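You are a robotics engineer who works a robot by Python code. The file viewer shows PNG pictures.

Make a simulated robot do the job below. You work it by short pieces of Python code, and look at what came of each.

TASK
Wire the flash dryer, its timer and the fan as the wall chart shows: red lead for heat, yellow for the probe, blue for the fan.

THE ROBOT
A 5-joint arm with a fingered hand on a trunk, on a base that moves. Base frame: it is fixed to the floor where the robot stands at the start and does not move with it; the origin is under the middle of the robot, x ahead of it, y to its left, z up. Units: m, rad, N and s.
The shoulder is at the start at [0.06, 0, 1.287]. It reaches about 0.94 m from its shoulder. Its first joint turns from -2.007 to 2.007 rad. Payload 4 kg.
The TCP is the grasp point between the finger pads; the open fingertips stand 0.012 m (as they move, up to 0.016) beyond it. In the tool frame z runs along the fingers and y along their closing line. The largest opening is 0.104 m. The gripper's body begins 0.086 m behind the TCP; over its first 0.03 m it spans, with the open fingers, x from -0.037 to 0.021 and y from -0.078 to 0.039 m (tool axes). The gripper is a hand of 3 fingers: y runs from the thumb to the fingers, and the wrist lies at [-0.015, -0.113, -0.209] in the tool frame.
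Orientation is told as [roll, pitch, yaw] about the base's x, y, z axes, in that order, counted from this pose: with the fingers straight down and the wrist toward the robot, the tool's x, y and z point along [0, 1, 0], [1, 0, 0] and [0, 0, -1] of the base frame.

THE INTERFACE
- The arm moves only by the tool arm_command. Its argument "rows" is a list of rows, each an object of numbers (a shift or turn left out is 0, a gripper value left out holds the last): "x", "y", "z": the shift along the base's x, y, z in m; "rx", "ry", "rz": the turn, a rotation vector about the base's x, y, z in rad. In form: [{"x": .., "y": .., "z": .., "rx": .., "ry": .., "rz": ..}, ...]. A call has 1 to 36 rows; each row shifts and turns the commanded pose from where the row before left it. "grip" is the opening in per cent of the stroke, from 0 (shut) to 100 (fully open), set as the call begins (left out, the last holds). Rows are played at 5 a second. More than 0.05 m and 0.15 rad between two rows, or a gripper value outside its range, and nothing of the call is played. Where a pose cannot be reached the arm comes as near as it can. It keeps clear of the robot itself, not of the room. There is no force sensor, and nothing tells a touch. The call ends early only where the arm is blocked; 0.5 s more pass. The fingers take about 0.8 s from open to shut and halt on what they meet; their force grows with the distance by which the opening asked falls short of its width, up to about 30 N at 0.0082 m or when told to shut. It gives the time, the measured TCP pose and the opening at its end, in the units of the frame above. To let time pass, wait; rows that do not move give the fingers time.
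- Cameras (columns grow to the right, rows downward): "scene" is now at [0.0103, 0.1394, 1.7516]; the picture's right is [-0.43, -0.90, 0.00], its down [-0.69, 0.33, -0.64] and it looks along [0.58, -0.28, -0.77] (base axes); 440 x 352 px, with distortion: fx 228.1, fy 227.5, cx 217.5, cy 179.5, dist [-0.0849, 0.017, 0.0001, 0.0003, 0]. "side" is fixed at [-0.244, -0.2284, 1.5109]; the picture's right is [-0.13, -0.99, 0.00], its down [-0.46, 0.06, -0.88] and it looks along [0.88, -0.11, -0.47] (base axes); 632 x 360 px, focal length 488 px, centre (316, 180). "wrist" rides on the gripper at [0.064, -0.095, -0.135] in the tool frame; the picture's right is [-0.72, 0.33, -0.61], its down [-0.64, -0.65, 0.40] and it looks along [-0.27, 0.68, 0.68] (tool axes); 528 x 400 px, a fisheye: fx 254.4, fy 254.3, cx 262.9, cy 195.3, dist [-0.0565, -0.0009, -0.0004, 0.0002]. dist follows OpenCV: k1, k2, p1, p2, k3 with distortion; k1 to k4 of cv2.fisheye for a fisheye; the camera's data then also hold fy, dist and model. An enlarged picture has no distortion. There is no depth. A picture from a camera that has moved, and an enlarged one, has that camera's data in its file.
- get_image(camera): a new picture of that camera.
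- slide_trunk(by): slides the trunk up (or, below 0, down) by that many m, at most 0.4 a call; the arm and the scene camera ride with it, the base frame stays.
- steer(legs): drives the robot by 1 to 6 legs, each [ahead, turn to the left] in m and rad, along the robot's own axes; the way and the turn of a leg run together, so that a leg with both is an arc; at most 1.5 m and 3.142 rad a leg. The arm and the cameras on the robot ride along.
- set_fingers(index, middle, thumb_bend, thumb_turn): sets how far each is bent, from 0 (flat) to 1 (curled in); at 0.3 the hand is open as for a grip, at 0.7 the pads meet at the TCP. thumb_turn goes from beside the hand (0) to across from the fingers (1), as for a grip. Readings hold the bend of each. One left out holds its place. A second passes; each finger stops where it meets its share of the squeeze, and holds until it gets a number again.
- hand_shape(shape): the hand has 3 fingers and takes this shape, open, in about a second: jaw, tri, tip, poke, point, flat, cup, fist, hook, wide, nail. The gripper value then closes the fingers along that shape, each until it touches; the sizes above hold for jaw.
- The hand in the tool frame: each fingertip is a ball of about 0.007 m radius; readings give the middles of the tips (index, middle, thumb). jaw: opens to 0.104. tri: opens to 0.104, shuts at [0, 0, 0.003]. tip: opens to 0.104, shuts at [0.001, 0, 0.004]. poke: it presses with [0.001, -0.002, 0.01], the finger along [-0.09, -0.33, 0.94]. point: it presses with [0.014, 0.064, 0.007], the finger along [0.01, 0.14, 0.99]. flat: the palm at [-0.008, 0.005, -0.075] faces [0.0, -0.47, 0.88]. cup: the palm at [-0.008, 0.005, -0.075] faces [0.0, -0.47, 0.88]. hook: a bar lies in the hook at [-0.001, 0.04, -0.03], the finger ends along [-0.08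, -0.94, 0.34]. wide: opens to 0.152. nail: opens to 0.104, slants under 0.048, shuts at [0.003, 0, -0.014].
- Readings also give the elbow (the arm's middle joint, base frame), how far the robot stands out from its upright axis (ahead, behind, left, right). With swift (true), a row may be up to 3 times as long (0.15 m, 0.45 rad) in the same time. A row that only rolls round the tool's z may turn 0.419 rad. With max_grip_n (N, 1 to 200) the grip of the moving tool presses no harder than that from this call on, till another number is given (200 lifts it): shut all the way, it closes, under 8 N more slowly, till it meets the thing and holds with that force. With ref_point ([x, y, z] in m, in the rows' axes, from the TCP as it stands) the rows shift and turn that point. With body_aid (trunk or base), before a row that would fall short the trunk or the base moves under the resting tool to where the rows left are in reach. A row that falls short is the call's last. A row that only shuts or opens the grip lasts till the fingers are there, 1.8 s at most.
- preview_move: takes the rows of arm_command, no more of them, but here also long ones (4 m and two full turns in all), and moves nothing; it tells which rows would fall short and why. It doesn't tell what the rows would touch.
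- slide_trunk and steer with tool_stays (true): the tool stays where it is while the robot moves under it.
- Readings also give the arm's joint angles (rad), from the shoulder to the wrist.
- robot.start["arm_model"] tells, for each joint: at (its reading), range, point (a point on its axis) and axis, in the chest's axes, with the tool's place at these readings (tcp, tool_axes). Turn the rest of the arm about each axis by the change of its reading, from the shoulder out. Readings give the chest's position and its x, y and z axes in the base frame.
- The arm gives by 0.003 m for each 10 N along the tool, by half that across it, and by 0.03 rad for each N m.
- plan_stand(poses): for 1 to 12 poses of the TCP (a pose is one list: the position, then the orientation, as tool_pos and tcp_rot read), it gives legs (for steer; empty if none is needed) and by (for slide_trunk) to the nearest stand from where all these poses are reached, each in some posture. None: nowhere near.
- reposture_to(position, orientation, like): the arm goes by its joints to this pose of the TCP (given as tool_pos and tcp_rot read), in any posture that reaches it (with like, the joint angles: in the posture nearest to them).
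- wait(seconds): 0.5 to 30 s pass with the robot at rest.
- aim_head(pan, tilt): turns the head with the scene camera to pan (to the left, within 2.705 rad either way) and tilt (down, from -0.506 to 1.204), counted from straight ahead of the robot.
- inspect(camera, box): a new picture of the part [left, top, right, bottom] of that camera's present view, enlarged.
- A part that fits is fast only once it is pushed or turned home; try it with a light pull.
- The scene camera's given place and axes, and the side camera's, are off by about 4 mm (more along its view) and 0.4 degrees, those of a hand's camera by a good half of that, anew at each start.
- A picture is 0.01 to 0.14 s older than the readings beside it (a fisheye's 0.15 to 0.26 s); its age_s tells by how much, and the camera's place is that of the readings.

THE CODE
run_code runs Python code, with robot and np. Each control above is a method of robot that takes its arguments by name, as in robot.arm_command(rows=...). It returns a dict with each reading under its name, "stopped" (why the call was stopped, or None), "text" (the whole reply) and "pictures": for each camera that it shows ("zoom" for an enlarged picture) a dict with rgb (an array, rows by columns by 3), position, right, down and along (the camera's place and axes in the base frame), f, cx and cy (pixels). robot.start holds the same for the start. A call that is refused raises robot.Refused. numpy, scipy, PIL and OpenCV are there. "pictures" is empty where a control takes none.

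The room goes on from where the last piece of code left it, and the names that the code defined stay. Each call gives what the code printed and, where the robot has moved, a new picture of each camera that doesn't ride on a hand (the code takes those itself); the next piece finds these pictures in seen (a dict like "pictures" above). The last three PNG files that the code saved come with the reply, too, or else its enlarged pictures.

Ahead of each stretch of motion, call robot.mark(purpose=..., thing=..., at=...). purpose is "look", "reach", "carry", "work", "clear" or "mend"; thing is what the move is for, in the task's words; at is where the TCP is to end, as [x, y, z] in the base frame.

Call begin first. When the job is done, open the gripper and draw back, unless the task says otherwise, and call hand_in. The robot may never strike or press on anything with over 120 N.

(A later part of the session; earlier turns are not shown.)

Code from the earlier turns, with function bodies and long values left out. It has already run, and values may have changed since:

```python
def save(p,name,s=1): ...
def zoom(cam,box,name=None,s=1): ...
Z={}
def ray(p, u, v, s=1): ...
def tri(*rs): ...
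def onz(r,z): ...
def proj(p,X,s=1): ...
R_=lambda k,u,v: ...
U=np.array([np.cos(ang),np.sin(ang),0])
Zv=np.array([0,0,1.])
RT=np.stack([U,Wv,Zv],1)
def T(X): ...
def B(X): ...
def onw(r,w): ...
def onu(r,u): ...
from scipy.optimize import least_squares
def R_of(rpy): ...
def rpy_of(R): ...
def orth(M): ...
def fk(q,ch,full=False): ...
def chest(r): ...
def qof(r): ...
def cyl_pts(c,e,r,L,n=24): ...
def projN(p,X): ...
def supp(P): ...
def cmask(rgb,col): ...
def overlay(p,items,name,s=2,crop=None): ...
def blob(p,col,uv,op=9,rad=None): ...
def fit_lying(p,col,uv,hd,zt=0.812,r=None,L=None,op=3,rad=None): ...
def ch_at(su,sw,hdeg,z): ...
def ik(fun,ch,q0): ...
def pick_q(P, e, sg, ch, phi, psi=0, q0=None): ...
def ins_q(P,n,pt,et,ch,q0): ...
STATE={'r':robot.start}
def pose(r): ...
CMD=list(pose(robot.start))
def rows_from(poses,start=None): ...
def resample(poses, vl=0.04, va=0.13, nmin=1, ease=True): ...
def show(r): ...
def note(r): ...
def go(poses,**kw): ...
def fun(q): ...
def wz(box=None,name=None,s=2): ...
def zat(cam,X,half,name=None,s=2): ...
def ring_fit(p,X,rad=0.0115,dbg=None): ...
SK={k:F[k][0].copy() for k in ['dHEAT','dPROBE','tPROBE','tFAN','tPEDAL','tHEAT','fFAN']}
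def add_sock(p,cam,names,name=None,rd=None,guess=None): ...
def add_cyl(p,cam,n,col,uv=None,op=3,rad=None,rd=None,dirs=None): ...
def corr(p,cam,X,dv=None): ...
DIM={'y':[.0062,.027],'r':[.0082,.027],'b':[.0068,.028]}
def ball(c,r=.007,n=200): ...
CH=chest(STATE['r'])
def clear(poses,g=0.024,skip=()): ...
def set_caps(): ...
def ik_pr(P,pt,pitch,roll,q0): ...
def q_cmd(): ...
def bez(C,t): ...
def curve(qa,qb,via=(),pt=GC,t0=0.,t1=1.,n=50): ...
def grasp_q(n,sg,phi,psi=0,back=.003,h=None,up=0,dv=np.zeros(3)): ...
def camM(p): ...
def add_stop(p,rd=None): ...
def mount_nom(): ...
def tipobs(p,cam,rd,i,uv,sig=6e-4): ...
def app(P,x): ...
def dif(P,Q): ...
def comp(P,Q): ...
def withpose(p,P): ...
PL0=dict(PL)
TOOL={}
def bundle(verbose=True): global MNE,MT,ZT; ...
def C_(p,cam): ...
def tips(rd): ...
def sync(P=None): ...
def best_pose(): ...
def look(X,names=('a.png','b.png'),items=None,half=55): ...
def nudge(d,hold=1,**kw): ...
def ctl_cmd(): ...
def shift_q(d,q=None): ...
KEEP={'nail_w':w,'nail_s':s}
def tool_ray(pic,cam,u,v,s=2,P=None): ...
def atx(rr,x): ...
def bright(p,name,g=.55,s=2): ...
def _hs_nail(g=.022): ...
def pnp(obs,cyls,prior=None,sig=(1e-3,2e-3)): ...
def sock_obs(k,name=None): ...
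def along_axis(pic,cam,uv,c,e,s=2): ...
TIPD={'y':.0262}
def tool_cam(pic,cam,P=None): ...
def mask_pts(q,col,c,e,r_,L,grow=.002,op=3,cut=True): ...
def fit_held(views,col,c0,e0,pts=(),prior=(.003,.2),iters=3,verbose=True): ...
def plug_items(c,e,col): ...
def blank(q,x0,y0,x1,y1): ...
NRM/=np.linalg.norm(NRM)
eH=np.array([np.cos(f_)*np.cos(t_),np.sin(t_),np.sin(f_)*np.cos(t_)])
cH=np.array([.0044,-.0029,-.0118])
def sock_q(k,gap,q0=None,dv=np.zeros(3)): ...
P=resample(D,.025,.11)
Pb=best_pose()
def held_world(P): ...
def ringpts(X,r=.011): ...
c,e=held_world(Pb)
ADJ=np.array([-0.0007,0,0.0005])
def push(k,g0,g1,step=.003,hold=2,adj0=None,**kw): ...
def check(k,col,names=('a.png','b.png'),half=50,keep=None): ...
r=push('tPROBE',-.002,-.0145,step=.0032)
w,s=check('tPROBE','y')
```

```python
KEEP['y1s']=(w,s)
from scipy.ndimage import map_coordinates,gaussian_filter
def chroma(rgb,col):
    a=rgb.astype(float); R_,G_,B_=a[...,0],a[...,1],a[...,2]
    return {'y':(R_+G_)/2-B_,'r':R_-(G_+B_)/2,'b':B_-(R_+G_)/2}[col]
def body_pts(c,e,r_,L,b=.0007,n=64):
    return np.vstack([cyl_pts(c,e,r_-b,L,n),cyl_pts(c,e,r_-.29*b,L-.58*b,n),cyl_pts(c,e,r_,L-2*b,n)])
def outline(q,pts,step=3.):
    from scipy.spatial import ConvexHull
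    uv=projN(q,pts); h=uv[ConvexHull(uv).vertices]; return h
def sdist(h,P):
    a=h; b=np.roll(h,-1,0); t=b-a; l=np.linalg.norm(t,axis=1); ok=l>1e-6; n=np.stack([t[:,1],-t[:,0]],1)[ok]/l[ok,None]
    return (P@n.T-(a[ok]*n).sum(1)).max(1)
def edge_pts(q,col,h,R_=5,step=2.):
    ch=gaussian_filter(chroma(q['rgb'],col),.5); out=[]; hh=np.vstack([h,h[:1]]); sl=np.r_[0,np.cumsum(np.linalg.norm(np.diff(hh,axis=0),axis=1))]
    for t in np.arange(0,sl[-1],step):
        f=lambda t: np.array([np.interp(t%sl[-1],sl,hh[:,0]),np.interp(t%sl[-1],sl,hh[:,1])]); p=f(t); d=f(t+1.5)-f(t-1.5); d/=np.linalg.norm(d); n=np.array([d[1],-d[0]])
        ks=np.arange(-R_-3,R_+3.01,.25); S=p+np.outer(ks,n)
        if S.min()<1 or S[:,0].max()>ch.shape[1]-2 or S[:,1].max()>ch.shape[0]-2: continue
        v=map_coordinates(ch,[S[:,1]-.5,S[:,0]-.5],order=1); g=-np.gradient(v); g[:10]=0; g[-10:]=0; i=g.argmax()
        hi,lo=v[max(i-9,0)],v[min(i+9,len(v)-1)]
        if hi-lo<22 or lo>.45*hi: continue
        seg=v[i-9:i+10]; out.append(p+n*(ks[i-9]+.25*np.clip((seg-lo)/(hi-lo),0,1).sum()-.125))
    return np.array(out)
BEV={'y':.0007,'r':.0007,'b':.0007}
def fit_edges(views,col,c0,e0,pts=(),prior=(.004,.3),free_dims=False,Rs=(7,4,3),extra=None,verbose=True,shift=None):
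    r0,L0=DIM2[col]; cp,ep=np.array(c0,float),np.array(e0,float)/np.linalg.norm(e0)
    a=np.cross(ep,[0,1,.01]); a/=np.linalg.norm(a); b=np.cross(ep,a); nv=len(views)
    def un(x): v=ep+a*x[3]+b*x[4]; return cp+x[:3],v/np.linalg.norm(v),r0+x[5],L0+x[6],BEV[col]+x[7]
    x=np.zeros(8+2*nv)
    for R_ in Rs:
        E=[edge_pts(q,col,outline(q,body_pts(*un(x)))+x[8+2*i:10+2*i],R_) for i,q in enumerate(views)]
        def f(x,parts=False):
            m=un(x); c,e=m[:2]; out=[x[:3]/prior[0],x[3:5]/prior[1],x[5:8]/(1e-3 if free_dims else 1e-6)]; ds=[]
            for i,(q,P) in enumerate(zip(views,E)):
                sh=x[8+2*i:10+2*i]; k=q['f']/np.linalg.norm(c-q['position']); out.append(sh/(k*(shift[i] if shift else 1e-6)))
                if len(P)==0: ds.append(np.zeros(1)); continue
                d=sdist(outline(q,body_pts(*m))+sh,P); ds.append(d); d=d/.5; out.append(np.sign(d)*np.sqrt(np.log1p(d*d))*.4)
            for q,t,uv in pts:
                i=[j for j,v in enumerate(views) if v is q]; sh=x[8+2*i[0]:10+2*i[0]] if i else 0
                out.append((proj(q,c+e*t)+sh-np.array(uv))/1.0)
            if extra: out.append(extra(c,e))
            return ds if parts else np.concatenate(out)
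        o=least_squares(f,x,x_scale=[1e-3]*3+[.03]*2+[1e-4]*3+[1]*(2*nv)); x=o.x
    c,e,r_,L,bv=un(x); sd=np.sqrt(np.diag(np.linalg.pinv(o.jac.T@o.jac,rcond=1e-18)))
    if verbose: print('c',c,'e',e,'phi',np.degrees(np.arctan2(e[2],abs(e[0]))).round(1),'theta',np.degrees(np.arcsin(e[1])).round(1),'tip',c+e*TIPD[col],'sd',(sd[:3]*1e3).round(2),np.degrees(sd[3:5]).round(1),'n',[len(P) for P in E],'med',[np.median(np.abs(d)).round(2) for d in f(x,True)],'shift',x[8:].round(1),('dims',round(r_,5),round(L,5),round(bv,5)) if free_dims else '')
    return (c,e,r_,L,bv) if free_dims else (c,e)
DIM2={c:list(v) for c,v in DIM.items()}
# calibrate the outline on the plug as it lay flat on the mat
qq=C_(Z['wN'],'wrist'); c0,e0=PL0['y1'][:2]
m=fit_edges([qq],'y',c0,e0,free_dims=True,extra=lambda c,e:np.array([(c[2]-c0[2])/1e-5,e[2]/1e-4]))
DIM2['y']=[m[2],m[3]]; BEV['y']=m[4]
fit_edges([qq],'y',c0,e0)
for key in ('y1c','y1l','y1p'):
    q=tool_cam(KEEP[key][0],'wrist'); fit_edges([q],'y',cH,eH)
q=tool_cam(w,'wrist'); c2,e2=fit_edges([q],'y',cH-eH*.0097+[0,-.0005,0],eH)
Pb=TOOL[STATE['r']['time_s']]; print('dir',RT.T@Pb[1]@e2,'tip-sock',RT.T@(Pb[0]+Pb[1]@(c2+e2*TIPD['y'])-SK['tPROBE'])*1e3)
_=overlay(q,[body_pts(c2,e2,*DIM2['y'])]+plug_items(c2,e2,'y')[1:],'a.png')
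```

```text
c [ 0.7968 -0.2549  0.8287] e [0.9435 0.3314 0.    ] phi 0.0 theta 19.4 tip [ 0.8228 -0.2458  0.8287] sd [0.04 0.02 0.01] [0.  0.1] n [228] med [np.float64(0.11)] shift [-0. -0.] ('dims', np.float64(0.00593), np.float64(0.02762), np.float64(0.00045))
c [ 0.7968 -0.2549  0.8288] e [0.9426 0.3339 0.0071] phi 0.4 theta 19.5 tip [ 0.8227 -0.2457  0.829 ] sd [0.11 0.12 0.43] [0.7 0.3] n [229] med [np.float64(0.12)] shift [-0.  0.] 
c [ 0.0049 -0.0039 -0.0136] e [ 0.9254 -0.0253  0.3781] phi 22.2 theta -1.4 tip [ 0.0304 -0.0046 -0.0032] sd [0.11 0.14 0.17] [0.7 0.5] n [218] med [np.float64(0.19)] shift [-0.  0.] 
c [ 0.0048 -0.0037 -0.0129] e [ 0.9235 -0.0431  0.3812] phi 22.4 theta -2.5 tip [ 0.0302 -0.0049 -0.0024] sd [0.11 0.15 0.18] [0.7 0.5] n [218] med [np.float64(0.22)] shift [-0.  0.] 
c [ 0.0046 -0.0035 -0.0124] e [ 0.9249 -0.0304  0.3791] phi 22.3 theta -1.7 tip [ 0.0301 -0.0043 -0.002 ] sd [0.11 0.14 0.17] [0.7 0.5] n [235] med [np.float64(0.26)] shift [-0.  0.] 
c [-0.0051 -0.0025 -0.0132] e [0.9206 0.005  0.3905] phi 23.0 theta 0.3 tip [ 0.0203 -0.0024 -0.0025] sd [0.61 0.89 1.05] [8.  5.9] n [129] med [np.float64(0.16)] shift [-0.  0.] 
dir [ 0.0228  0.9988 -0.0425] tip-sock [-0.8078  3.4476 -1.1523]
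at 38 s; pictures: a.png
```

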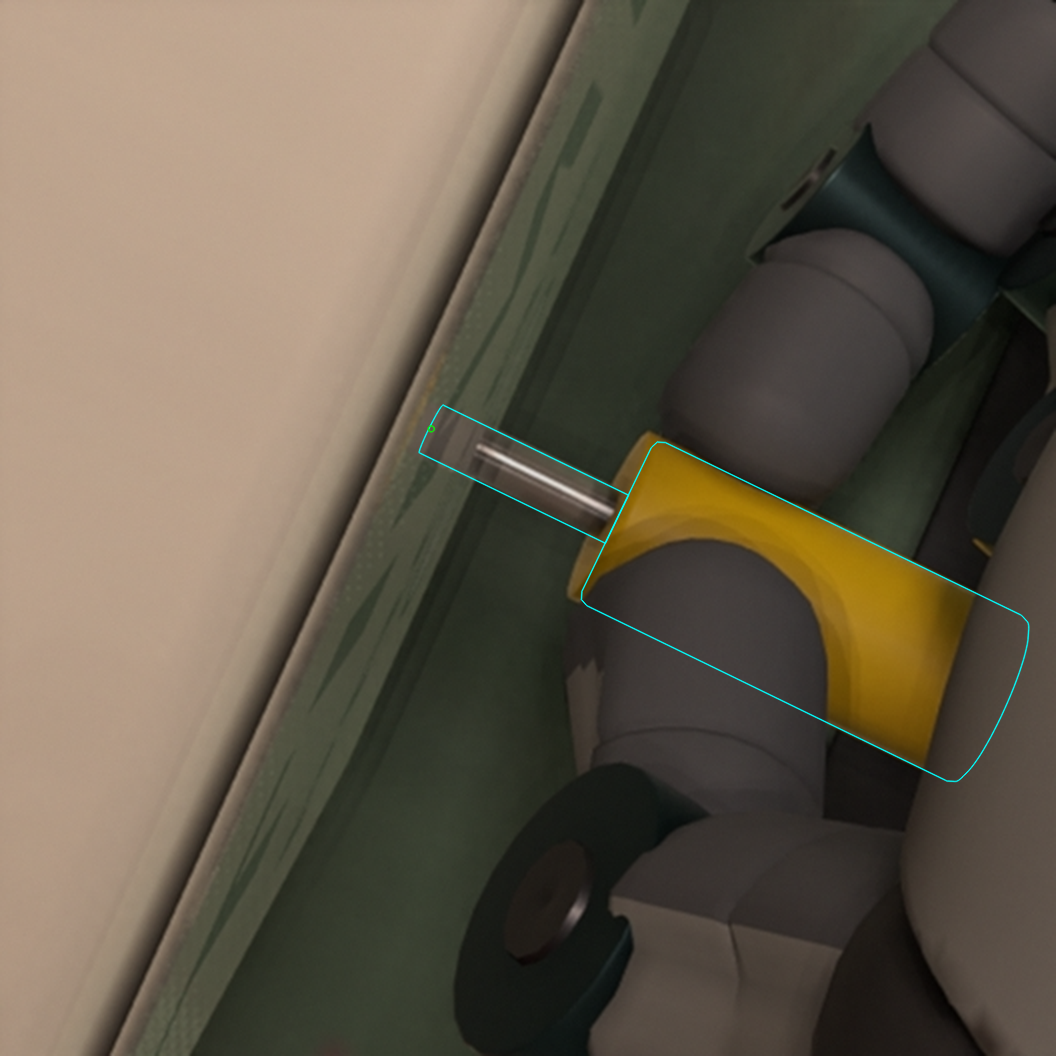

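```python
r=go([tuple(CMD)]*3,grip=0,max_grip_n=16)
w=zat('wrist',SK['tPROBE']-NRM*.012,50); bright(w,'a.png',.7)
print(r['gripper_width'])
clear([fk(sock_q('tPROBE',-.0195,None,ADJ),CH)],g=.008)
```

```text
{'stopped': None, 'time_s': 38.7, 'gripper_width': 0.0041, 'bend': [0.75, 1.0, 0.5, 1.0], 'joint angles': [1.196, 1.049, 0.0, 1.194, 0.0, 0.618, 1.939]}
tips [[0.003, 0.008, -0.0122], [-0.009, -0.0031, -0.0585], [0.0015, -0.013, -0.0147]]
tcp(u,w,z) [0.2681 0.3348 0.8508] off cmd mm [ 0.616  -1.9485  1.3166] mrad [ 0.6044 -0.0889  1.3598]
0.0041
clearance mm (row, part): {'timer': (np.float64(2.8), 0, 1), 'mat': (np.float64(14.2), 0, 4)}
at 39 s; pictures: scene, side, a.png
```

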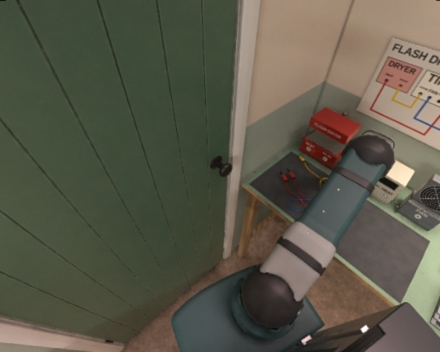

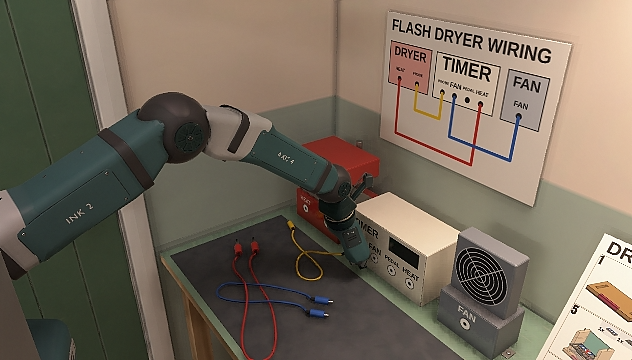

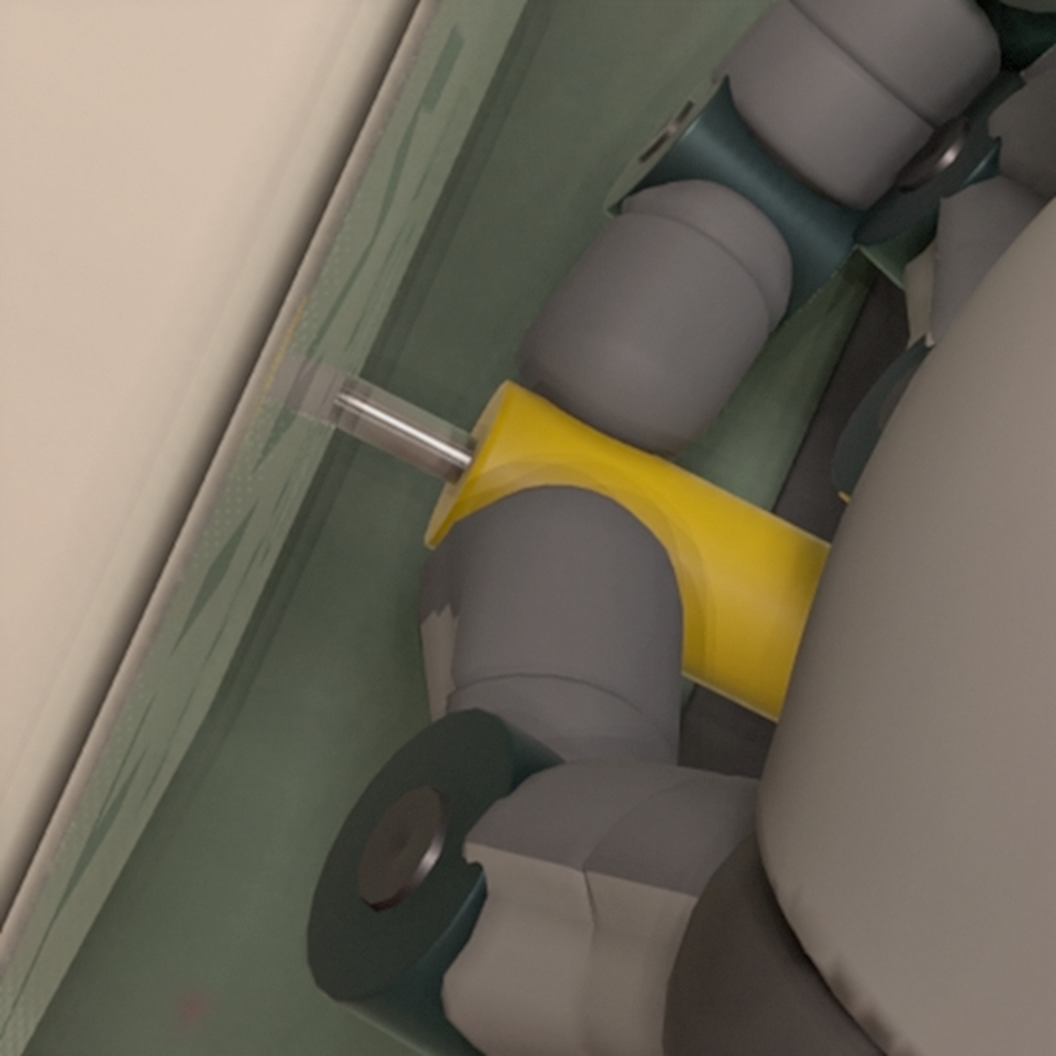

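```python
r=push('tPROBE',-.0145,-.0195,step=.0025)
Pb=best_pose(); print('off',RT.T@(Pb[0]-CMD[0])*1e3)
w=zat('wrist',SK['tPROBE']-NRM*.012,50); bright(w,'a.png',.7)
```

```text
{'stopped': None, 'time_s': 39.5, 'gripper_width': 0.0041, 'bend': [0.75, 1.0, 0.5, 1.0], 'joint angles': [1.197, 1.059, 0.0, 1.175, 0.0, 0.627, 1.937]}
tips [[0.003, 0.008, -0.0122], [-0.0089, -0.0028, -0.0587], [0.0015, -0.013, -0.0147]]
tcp(u,w,z) [0.2685 0.3375 0.8492] off cmd mm [ 1.0811 -4.2323 -0.2823] mrad [0.6032 0.0986 1.3598]
off [ 1.3408 -4.4391  0.1241]
at 40 s; pictures: scene, side, a.png
```

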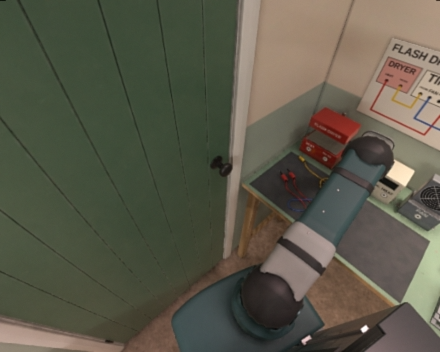

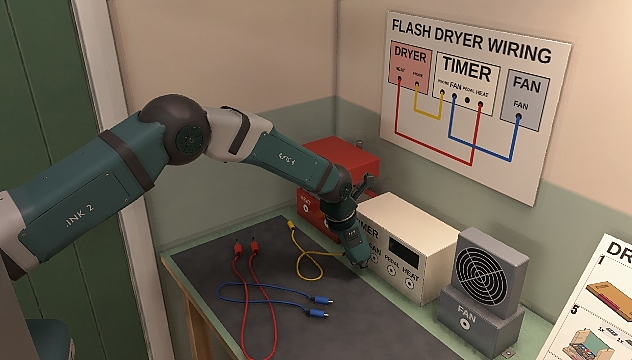

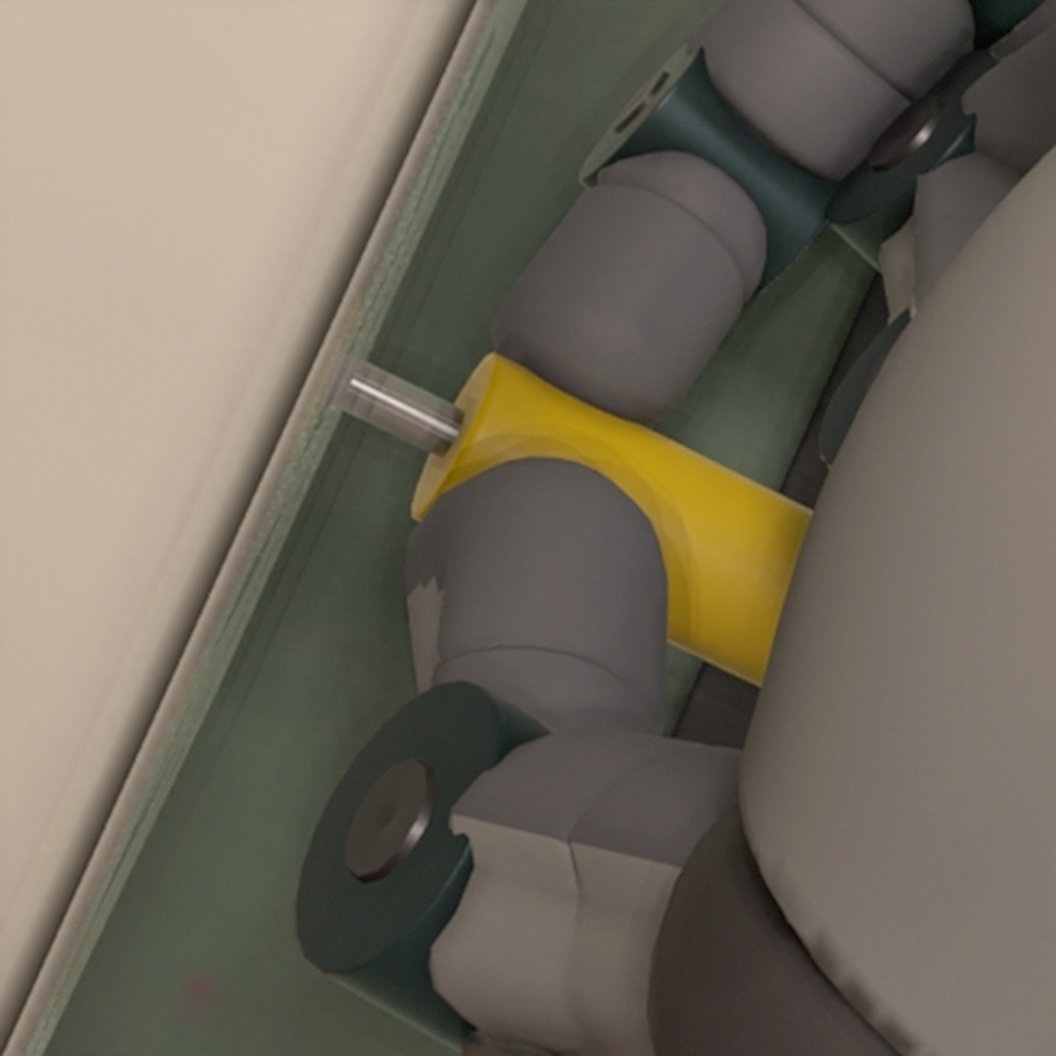

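```python
add_stop(w); TOOL[r['time_s']]=Pb
w=zat('wrist',Pb[0]+Pb[1]@(cH-eH*.003),44)
q=tool_cam(w,'wrist')
up=Pb[1].T@Zv
for tilt in (0,.1):
    e0=eH+up*tilt; c0=cH-eH*.0098-up*tilt*.008+[0,-.0003,0]
    c2,e2=fit_edges([q],'y',c0,e0,Rs=(9,6,4,3))
    print('dir',RT.T@Pb[1]@e2,'face-sock',RT.T@(Pb[0]+Pb[1]@(c2+e2*.0138)-SK['tPROBE'])*1e3,'tip-sock',RT.T@(Pb[0]+Pb[1]@(c2+e2*TIPD['y'])-SK['tPROBE'])*1e3)
r_,L=DIM2['y']
_=overlay(q,[body_pts(c2,e2,r_,L),cyl_pts(c2+e2*L/2,e2,r_-.0004,1e-5,48)]+plug_items(c2,e2,'y')[1:],'a.png',4,(120,130,400,380))
s=zat('side',SK['tPROBE']-NRM*.02,53,'b.png')
```

```text
c [-0.0045 -0.0028 -0.0135] e [ 0.9544 -0.0626  0.2918] phi 17.0 theta -3.6 tip [ 0.0217 -0.0045 -0.0055] sd [0.16 0.31 0.4 ] [1.  0.8] n [175] med [np.float64(0.16)] shift [-0.  0.] 
dir [0.0409 0.9957 0.0826] face-sock [-0.1185 -7.5707  0.562 ] tip-sock [0.4413 6.0711 1.6931]
c [-0.0045 -0.0028 -0.0135] e [ 0.9542 -0.0623  0.2926] phi 17.0 theta -3.6 tip [ 0.0217 -0.0045 -0.0054] sd [0.16 0.31 0.41] [1.  0.8] n [175] med [np.float64(0.17)] shift [-0.  0.] 
dir [0.0405 0.9958 0.0817] face-sock [-0.1273 -7.5672  0.543 ] tip-sock [0.4272 6.0757 1.6626]
at 40 s; pictures: a.png, b.png
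```

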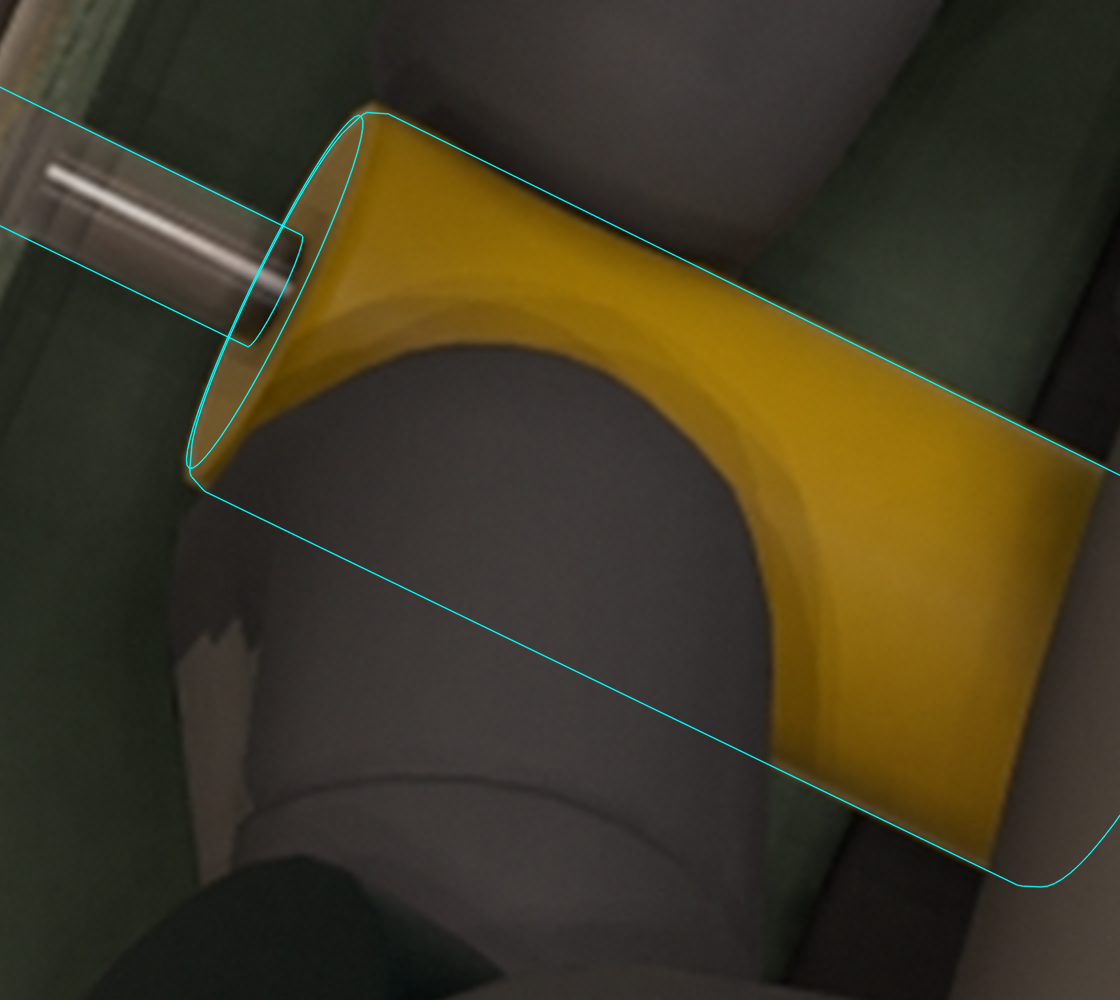

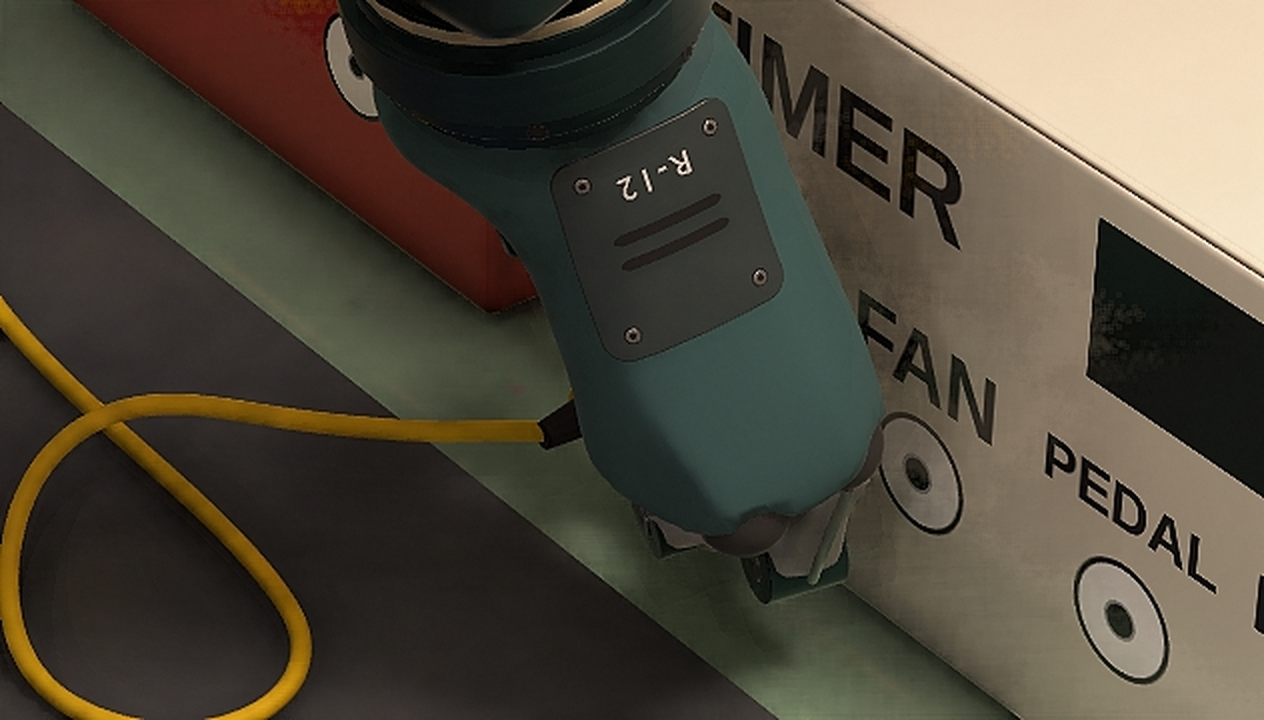

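```python
def state(k,col,c0,e0,name='a.png',Rs=(12,8,4,3),half=44):
    r=STATE['r']; Pb=best_pose(); TOOL[r['time_s']]=Pb
    w=zat('wrist',Pb[0]+Pb[1]@(c0+e0*.006),half); add_stop(w); q=tool_cam(w,'wrist')
    c2,e2=fit_edges([q],col,c0,e0,Rs=Rs); r_,L=DIM2[col]
    print('arm off',(RT.T@(Pb[0]-CMD[0])*1e3).round(1),'dir',RT.T@(Pb[1]@e2-NRM),'face-sock',(RT.T@(Pb[0]+Pb[1]@(c2+e2*L/2)-SK[k])*1e3).round(1),'tip-sock',(RT.T@(Pb[0]+Pb[1]@(c2+e2*TIPD[col])-SK[k])*1e3).round(1))
    qb=dict(q); qb['rgb']=np.clip((q['rgb']/255.)**.7*255,0,255).astype(np.uint8)
    overlay(qb,[body_pts(c2,e2,r_,L),c2+e2*TIPD[col],Pb[1].T@(SK[k]-Pb[0])],name); return c2,e2
ADJ=ADJ+[.0007,0,.0014]
r=push('tPROBE',-.0195,-.0195,hold=3)
c2,e2=state('tPROBE','y',c2,e2)
```

```text
{'stopped': None, 'time_s': 40.4, 'gripper_width': 0.0037, 'bend': [0.75, 1.0, 0.5, 1.0], 'joint angles': [1.197, 1.059, 0.0, 1.168, 0.0, 0.635, 1.937]}
tips [[0.003, 0.008, -0.0122], [-0.0089, -0.0028, -0.0587], [0.0015, -0.013, -0.0147]]
tcp(u,w,z) [0.2681 0.3391 0.851 ] off cmd mm [-0.023  -2.6545  0.1196] mrad [-0.0952  1.4357  0.0185]
c [-0.0043 -0.0031 -0.014 ] e [ 0.9331 -0.0374  0.3576] phi 21.0 theta -2.1 tip [ 0.0214 -0.0041 -0.0042] sd [0.17 0.32 0.42] [1.  0.7] n [185] med [np.float64(0.19)] shift [0. 0.] 
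arm off [ 0.5 -2.6 -0.3] dir [ 0.0222 -0.0002  0.0123] face-sock [-0.5 -5.7  1.2] tip-sock [-0.2  8.   1.4]
at 40 s; pictures: scene, side, a.png
```

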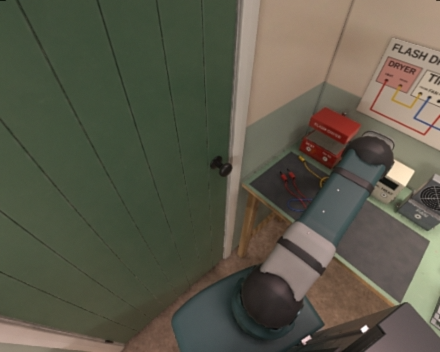

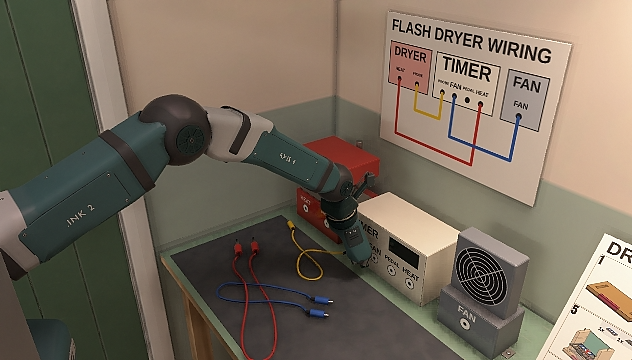

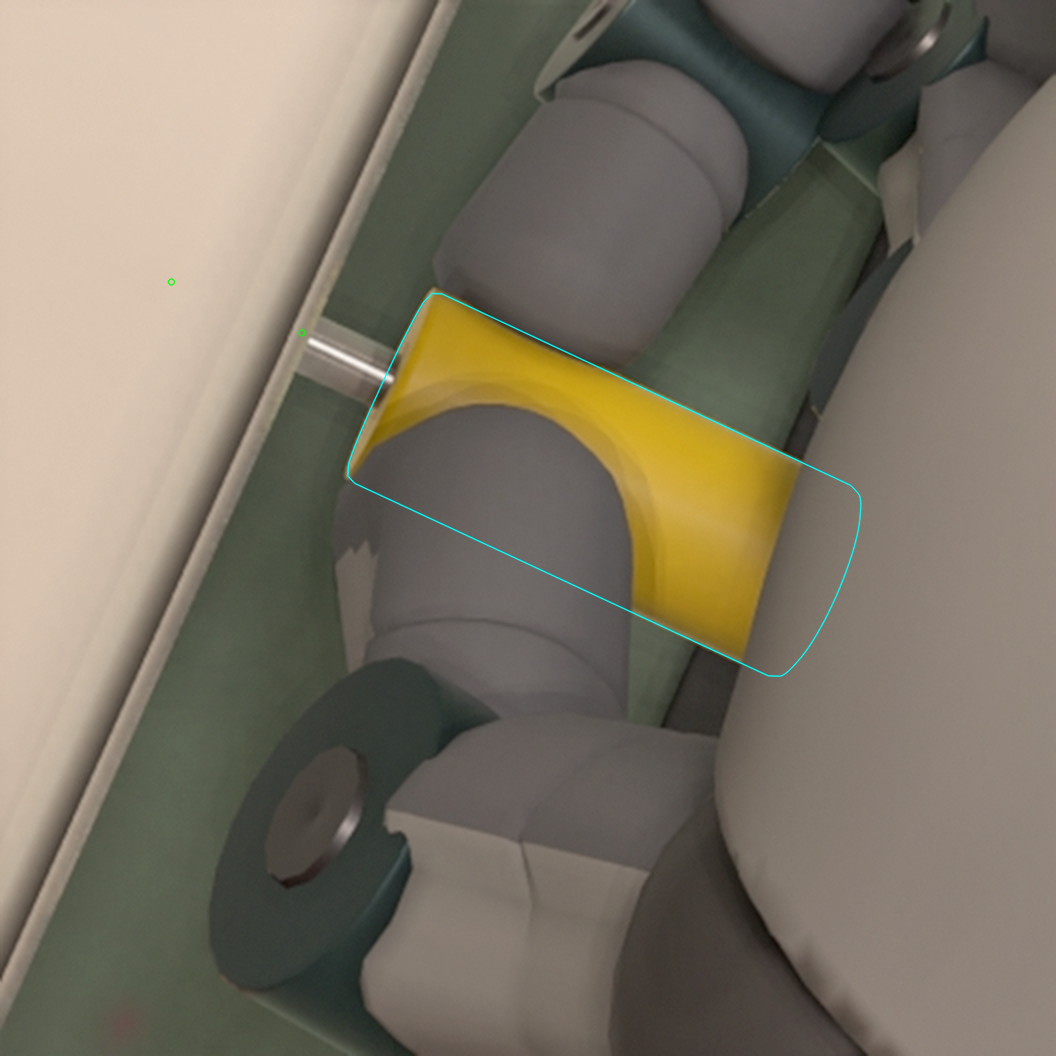

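```python
robot.mark(purpose='mend',thing='yellow lead, shift the slipped pinch back on the plug',at=[float(x) for x in fk(sock_q('tPROBE',-.0055,None,ADJ),CH)[0]])
ADJ=ADJ+[.0002,0,.0001]
r=push('tPROBE',-.0195,-.0055,step=.005,hold=1,grip=15)
r=go([tuple(CMD)]*3,grip=0,max_grip_n=20)
c2,e2=state('tPROBE','y',cH+eH*.002,eH)
```

```text
{'stopped': None, 'time_s': 41.7, 'gripper_width': 0.0162, 'bend': [0.72, 0.95, 0.5, 1.0], 'joint angles': [1.194, 1.023, 0.0, 1.241, 0.0, 0.597, 1.941]}
tips [[0.0023, 0.0159, -0.0134], [-0.0085, -0.005, -0.0494], [0.0023, -0.0161, -0.0148]]
tcp(u,w,z) [0.2679 0.3276 0.8508] off cmd mm [-0.4602 -0.1483 -0.1831] mrad [-1.6499  0.0812  0.3357]
{'stopped': None, 'time_s': 43.0, 'gripper_width': 0.0055, 'bend': [0.75, 0.97, 0.5, 1.0], 'joint angles': [1.194, 1.023, 0.0, 1.239, 0.0, 0.599, 1.941]}
tips [[0.004, 0.009, -0.013], [-0.0084, -0.0041, -0.0532], [0.0016, -0.0135, -0.0153]]
tcp(u,w,z) [0.268  0.328  0.8511] off cmd mm [-0.447   0.2987  0.1169] mrad [-1.6499  0.0812  0.3357]
c [ 0.0065 -0.0031 -0.0101] e [ 0.9325 -0.0865  0.3506] phi 20.6 theta -5.0 tip [ 0.0321 -0.0054 -0.0005] sd [0.14 0.23 0.29] [0.5 0.4] n [263] med [np.float64(0.15)] shift [-0.  0.] 
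arm off [-0.4  0.2  0.4] dir [-0.011  -0.0013  0.0493] face-sock [-0.9 -5.5  2.5] tip-sock [-1.1  8.2  3.2]
at 43 s; pictures: scene, side, a.png
```

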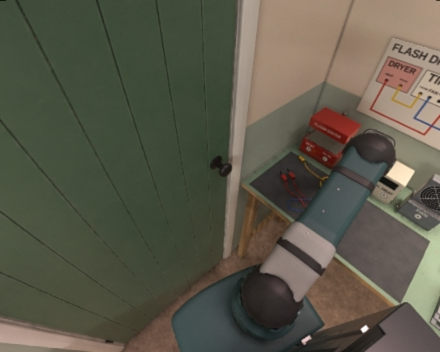

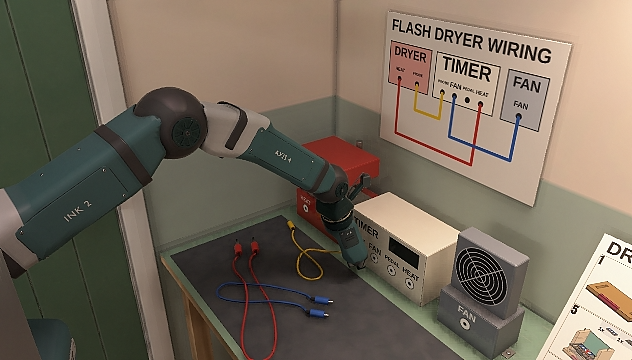

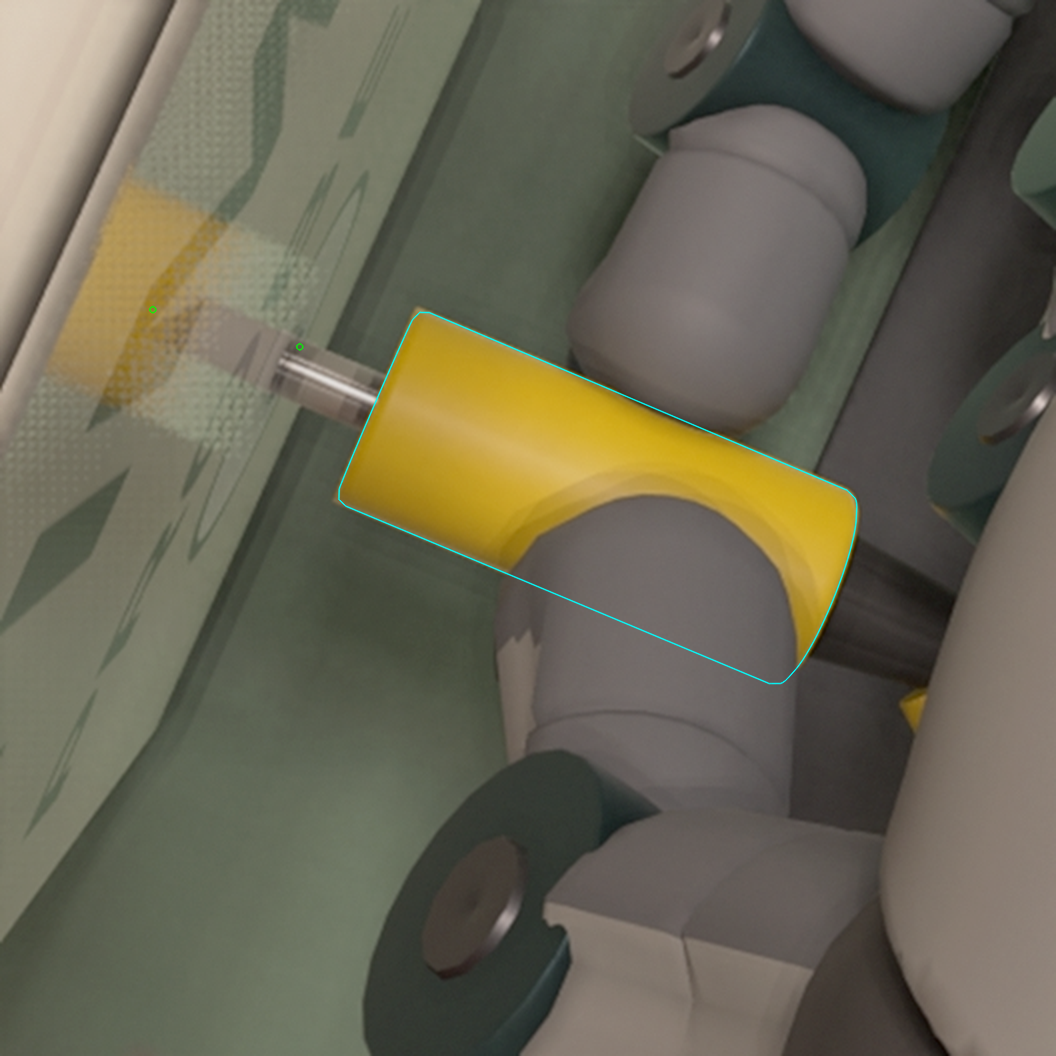

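```python
robot.mark(purpose='work',thing='yellow lead, plug into the timer PROBE socket',at=[float(x) for x in fk(sock_q('tPROBE',-.0115,None,ADJ),CH)[0]])
ADJ=ADJ+[0,0,.0006]
r=push('tPROBE',-.0055,-.016,step=.0027)
c3,e3=state('tPROBE','y',c2,e2)
```

```text
{'stopped': None, 'time_s': 44.4, 'gripper_width': 0.0052, 'bend': [0.75, 1.0, 0.5, 1.0], 'joint angles': [1.196, 1.049, 0.0, 1.192, 0.0, 0.625, 1.941]}
tips [[0.004, 0.009, -0.013], [-0.0074, -0.0024, -0.0585], [0.0015, -0.0121, -0.0159]]
tcp(u,w,z) [0.2681 0.335  0.8509] off cmd mm [-0.2738 -3.225  -0.6807] mrad [-4.0209 -1.394   1.3069]
c [ 0.0027 -0.0024 -0.0119] e [ 0.9329 -0.0242  0.3593] phi 21.1 theta -1.4 tip [ 0.0284 -0.0031 -0.002 ] sd [0.49 0.32 0.38] [2.4 1.8] n [150] med [np.float64(0.14)] shift [0. 0.] 
arm off [-0.2 -3.4 -1.2] dir [ 0.0301 -0.0003 -0.0005] face-sock [ 0.4 -2.6  0.7] tip-sock [ 0.7 11.   0.7]
at 44 s; pictures: scene, side, a.png
```

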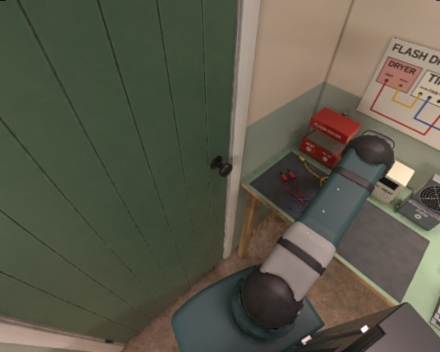

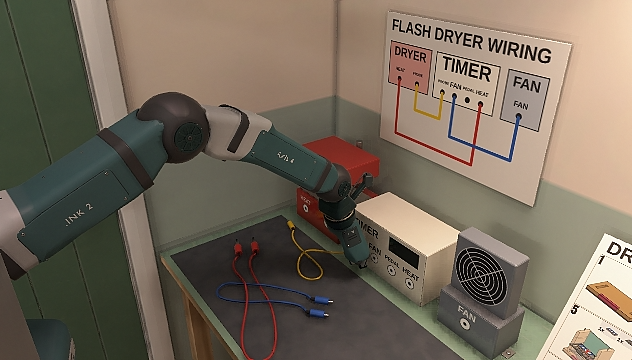

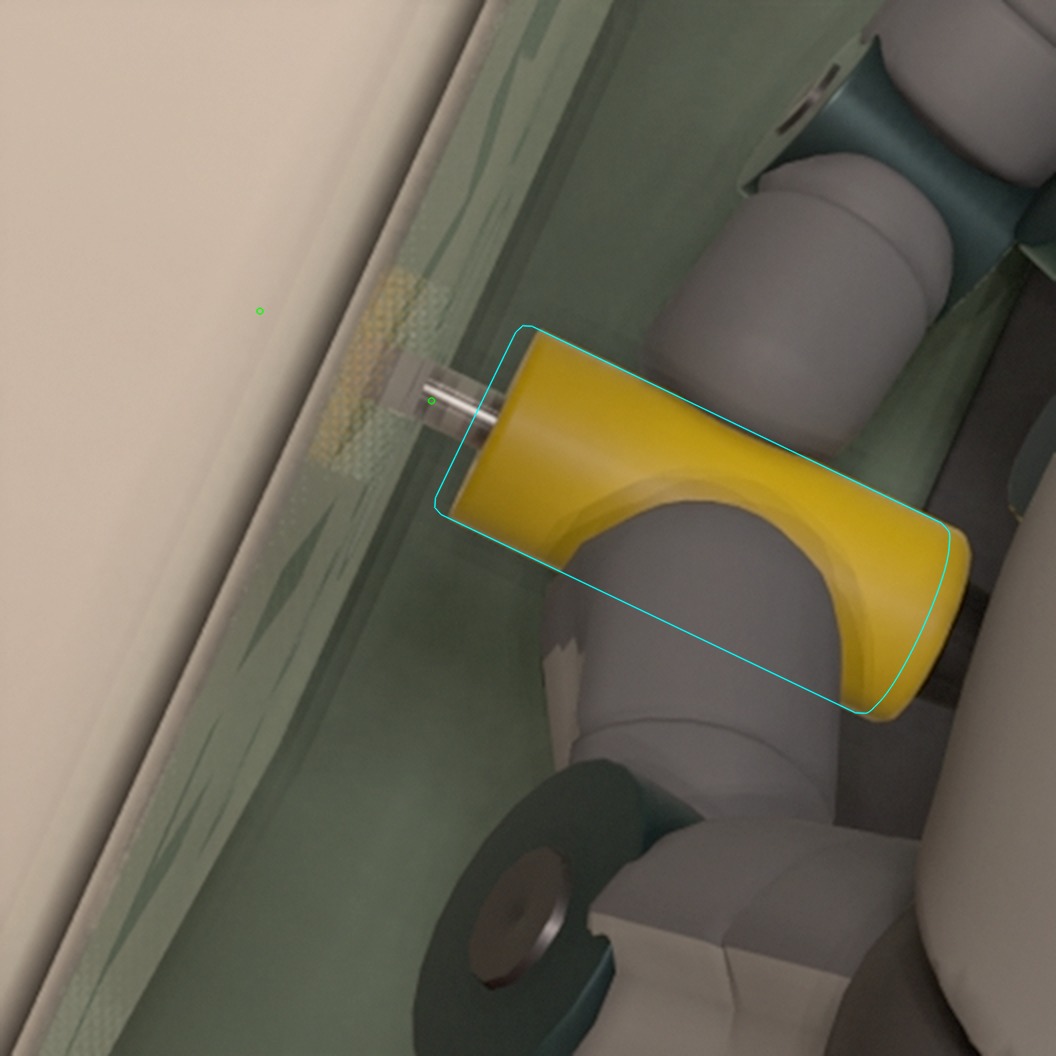

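```python
r=go([tuple(CMD)]*6,grip=0,max_grip_n=30)
c3,e3=state('tPROBE','y',c3-e3*.0014,e3,'a.png')
ADJ=ADJ+[.0004,0,0]
r=push('tPROBE',-.016,-.0205,step=.0012)
c4,e4=state('tPROBE','y',c3-e3*.001,e3,'b.png',Rs=(16,12,8,4,3))
```

```text
{'stopped': None, 'time_s': 45.7, 'gripper_width': 0.0041, 'bend': [0.75, 1.0, 0.5, 1.0], 'joint angles': [1.196, 1.047, 0.0, 1.192, 0.0, 0.625, 1.939]}
tips [[0.0028, 0.0083, -0.0131], [-0.0074, -0.0024, -0.0585], [0.0015, -0.0121, -0.0159]]
tcp(u,w,z) [0.2681 0.3351 0.8513] off cmd mm [-0.2264 -3.137  -0.2807] mrad [-3.2674 -1.4392  2.6492]
c [ 0.0014 -0.0025 -0.0124] e [ 0.935  -0.0342  0.353 ] phi 20.7 theta -2.0 tip [ 0.0271 -0.0035 -0.0027] sd [0.14 0.21 0.26] [0.5 0.4] n [268] med [np.float64(0.22)] shift [-0.  0.] 
arm off [-0.1 -3.3 -0.8] dir [ 0.0262 -0.0003  0.0121] face-sock [ 0.2 -4.   1.4] tip-sock [0.5 9.7 1.5]
{'stopped': None, 'time_s': 47.0, 'gripper_width': 0.0036, 'bend': [0.75, 1.0, 0.5, 1.0], 'joint angles': [1.197, 1.061, 0.0, 1.164, 0.0, 0.641, 1.937]}
tips [[0.0031, 0.008, -0.0134], [-0.0074, -0.0024, -0.0585], [0.0011, -0.0118, -0.0145]]
tcp(u,w,z) [0.2685 0.3384 0.8513] off cmd mm [-0.2815 -4.2909 -0.2787] mrad [-4.022  -1.0623  3.3062]
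c [ 0.0002 -0.001  -0.0104] e [ 0.9245 -0.0394  0.3792] phi 22.3 theta -2.3 tip [ 0.0256 -0.0021  0.    ] sd [0.08 0.16 0.21] [1.1 0.8] n [259] med [np.float64(0.36)] shift [ 0. -0.] 
arm off [ 0.5 -4.6 -0.8] dir [ 0.0021 -0.     -0.0067] face-sock [ 0.6 -1.2 -1.6] tip-sock [ 0.5 12.5 -1.7]
at 47 s; pictures: scene, side, a.png, b.png
```

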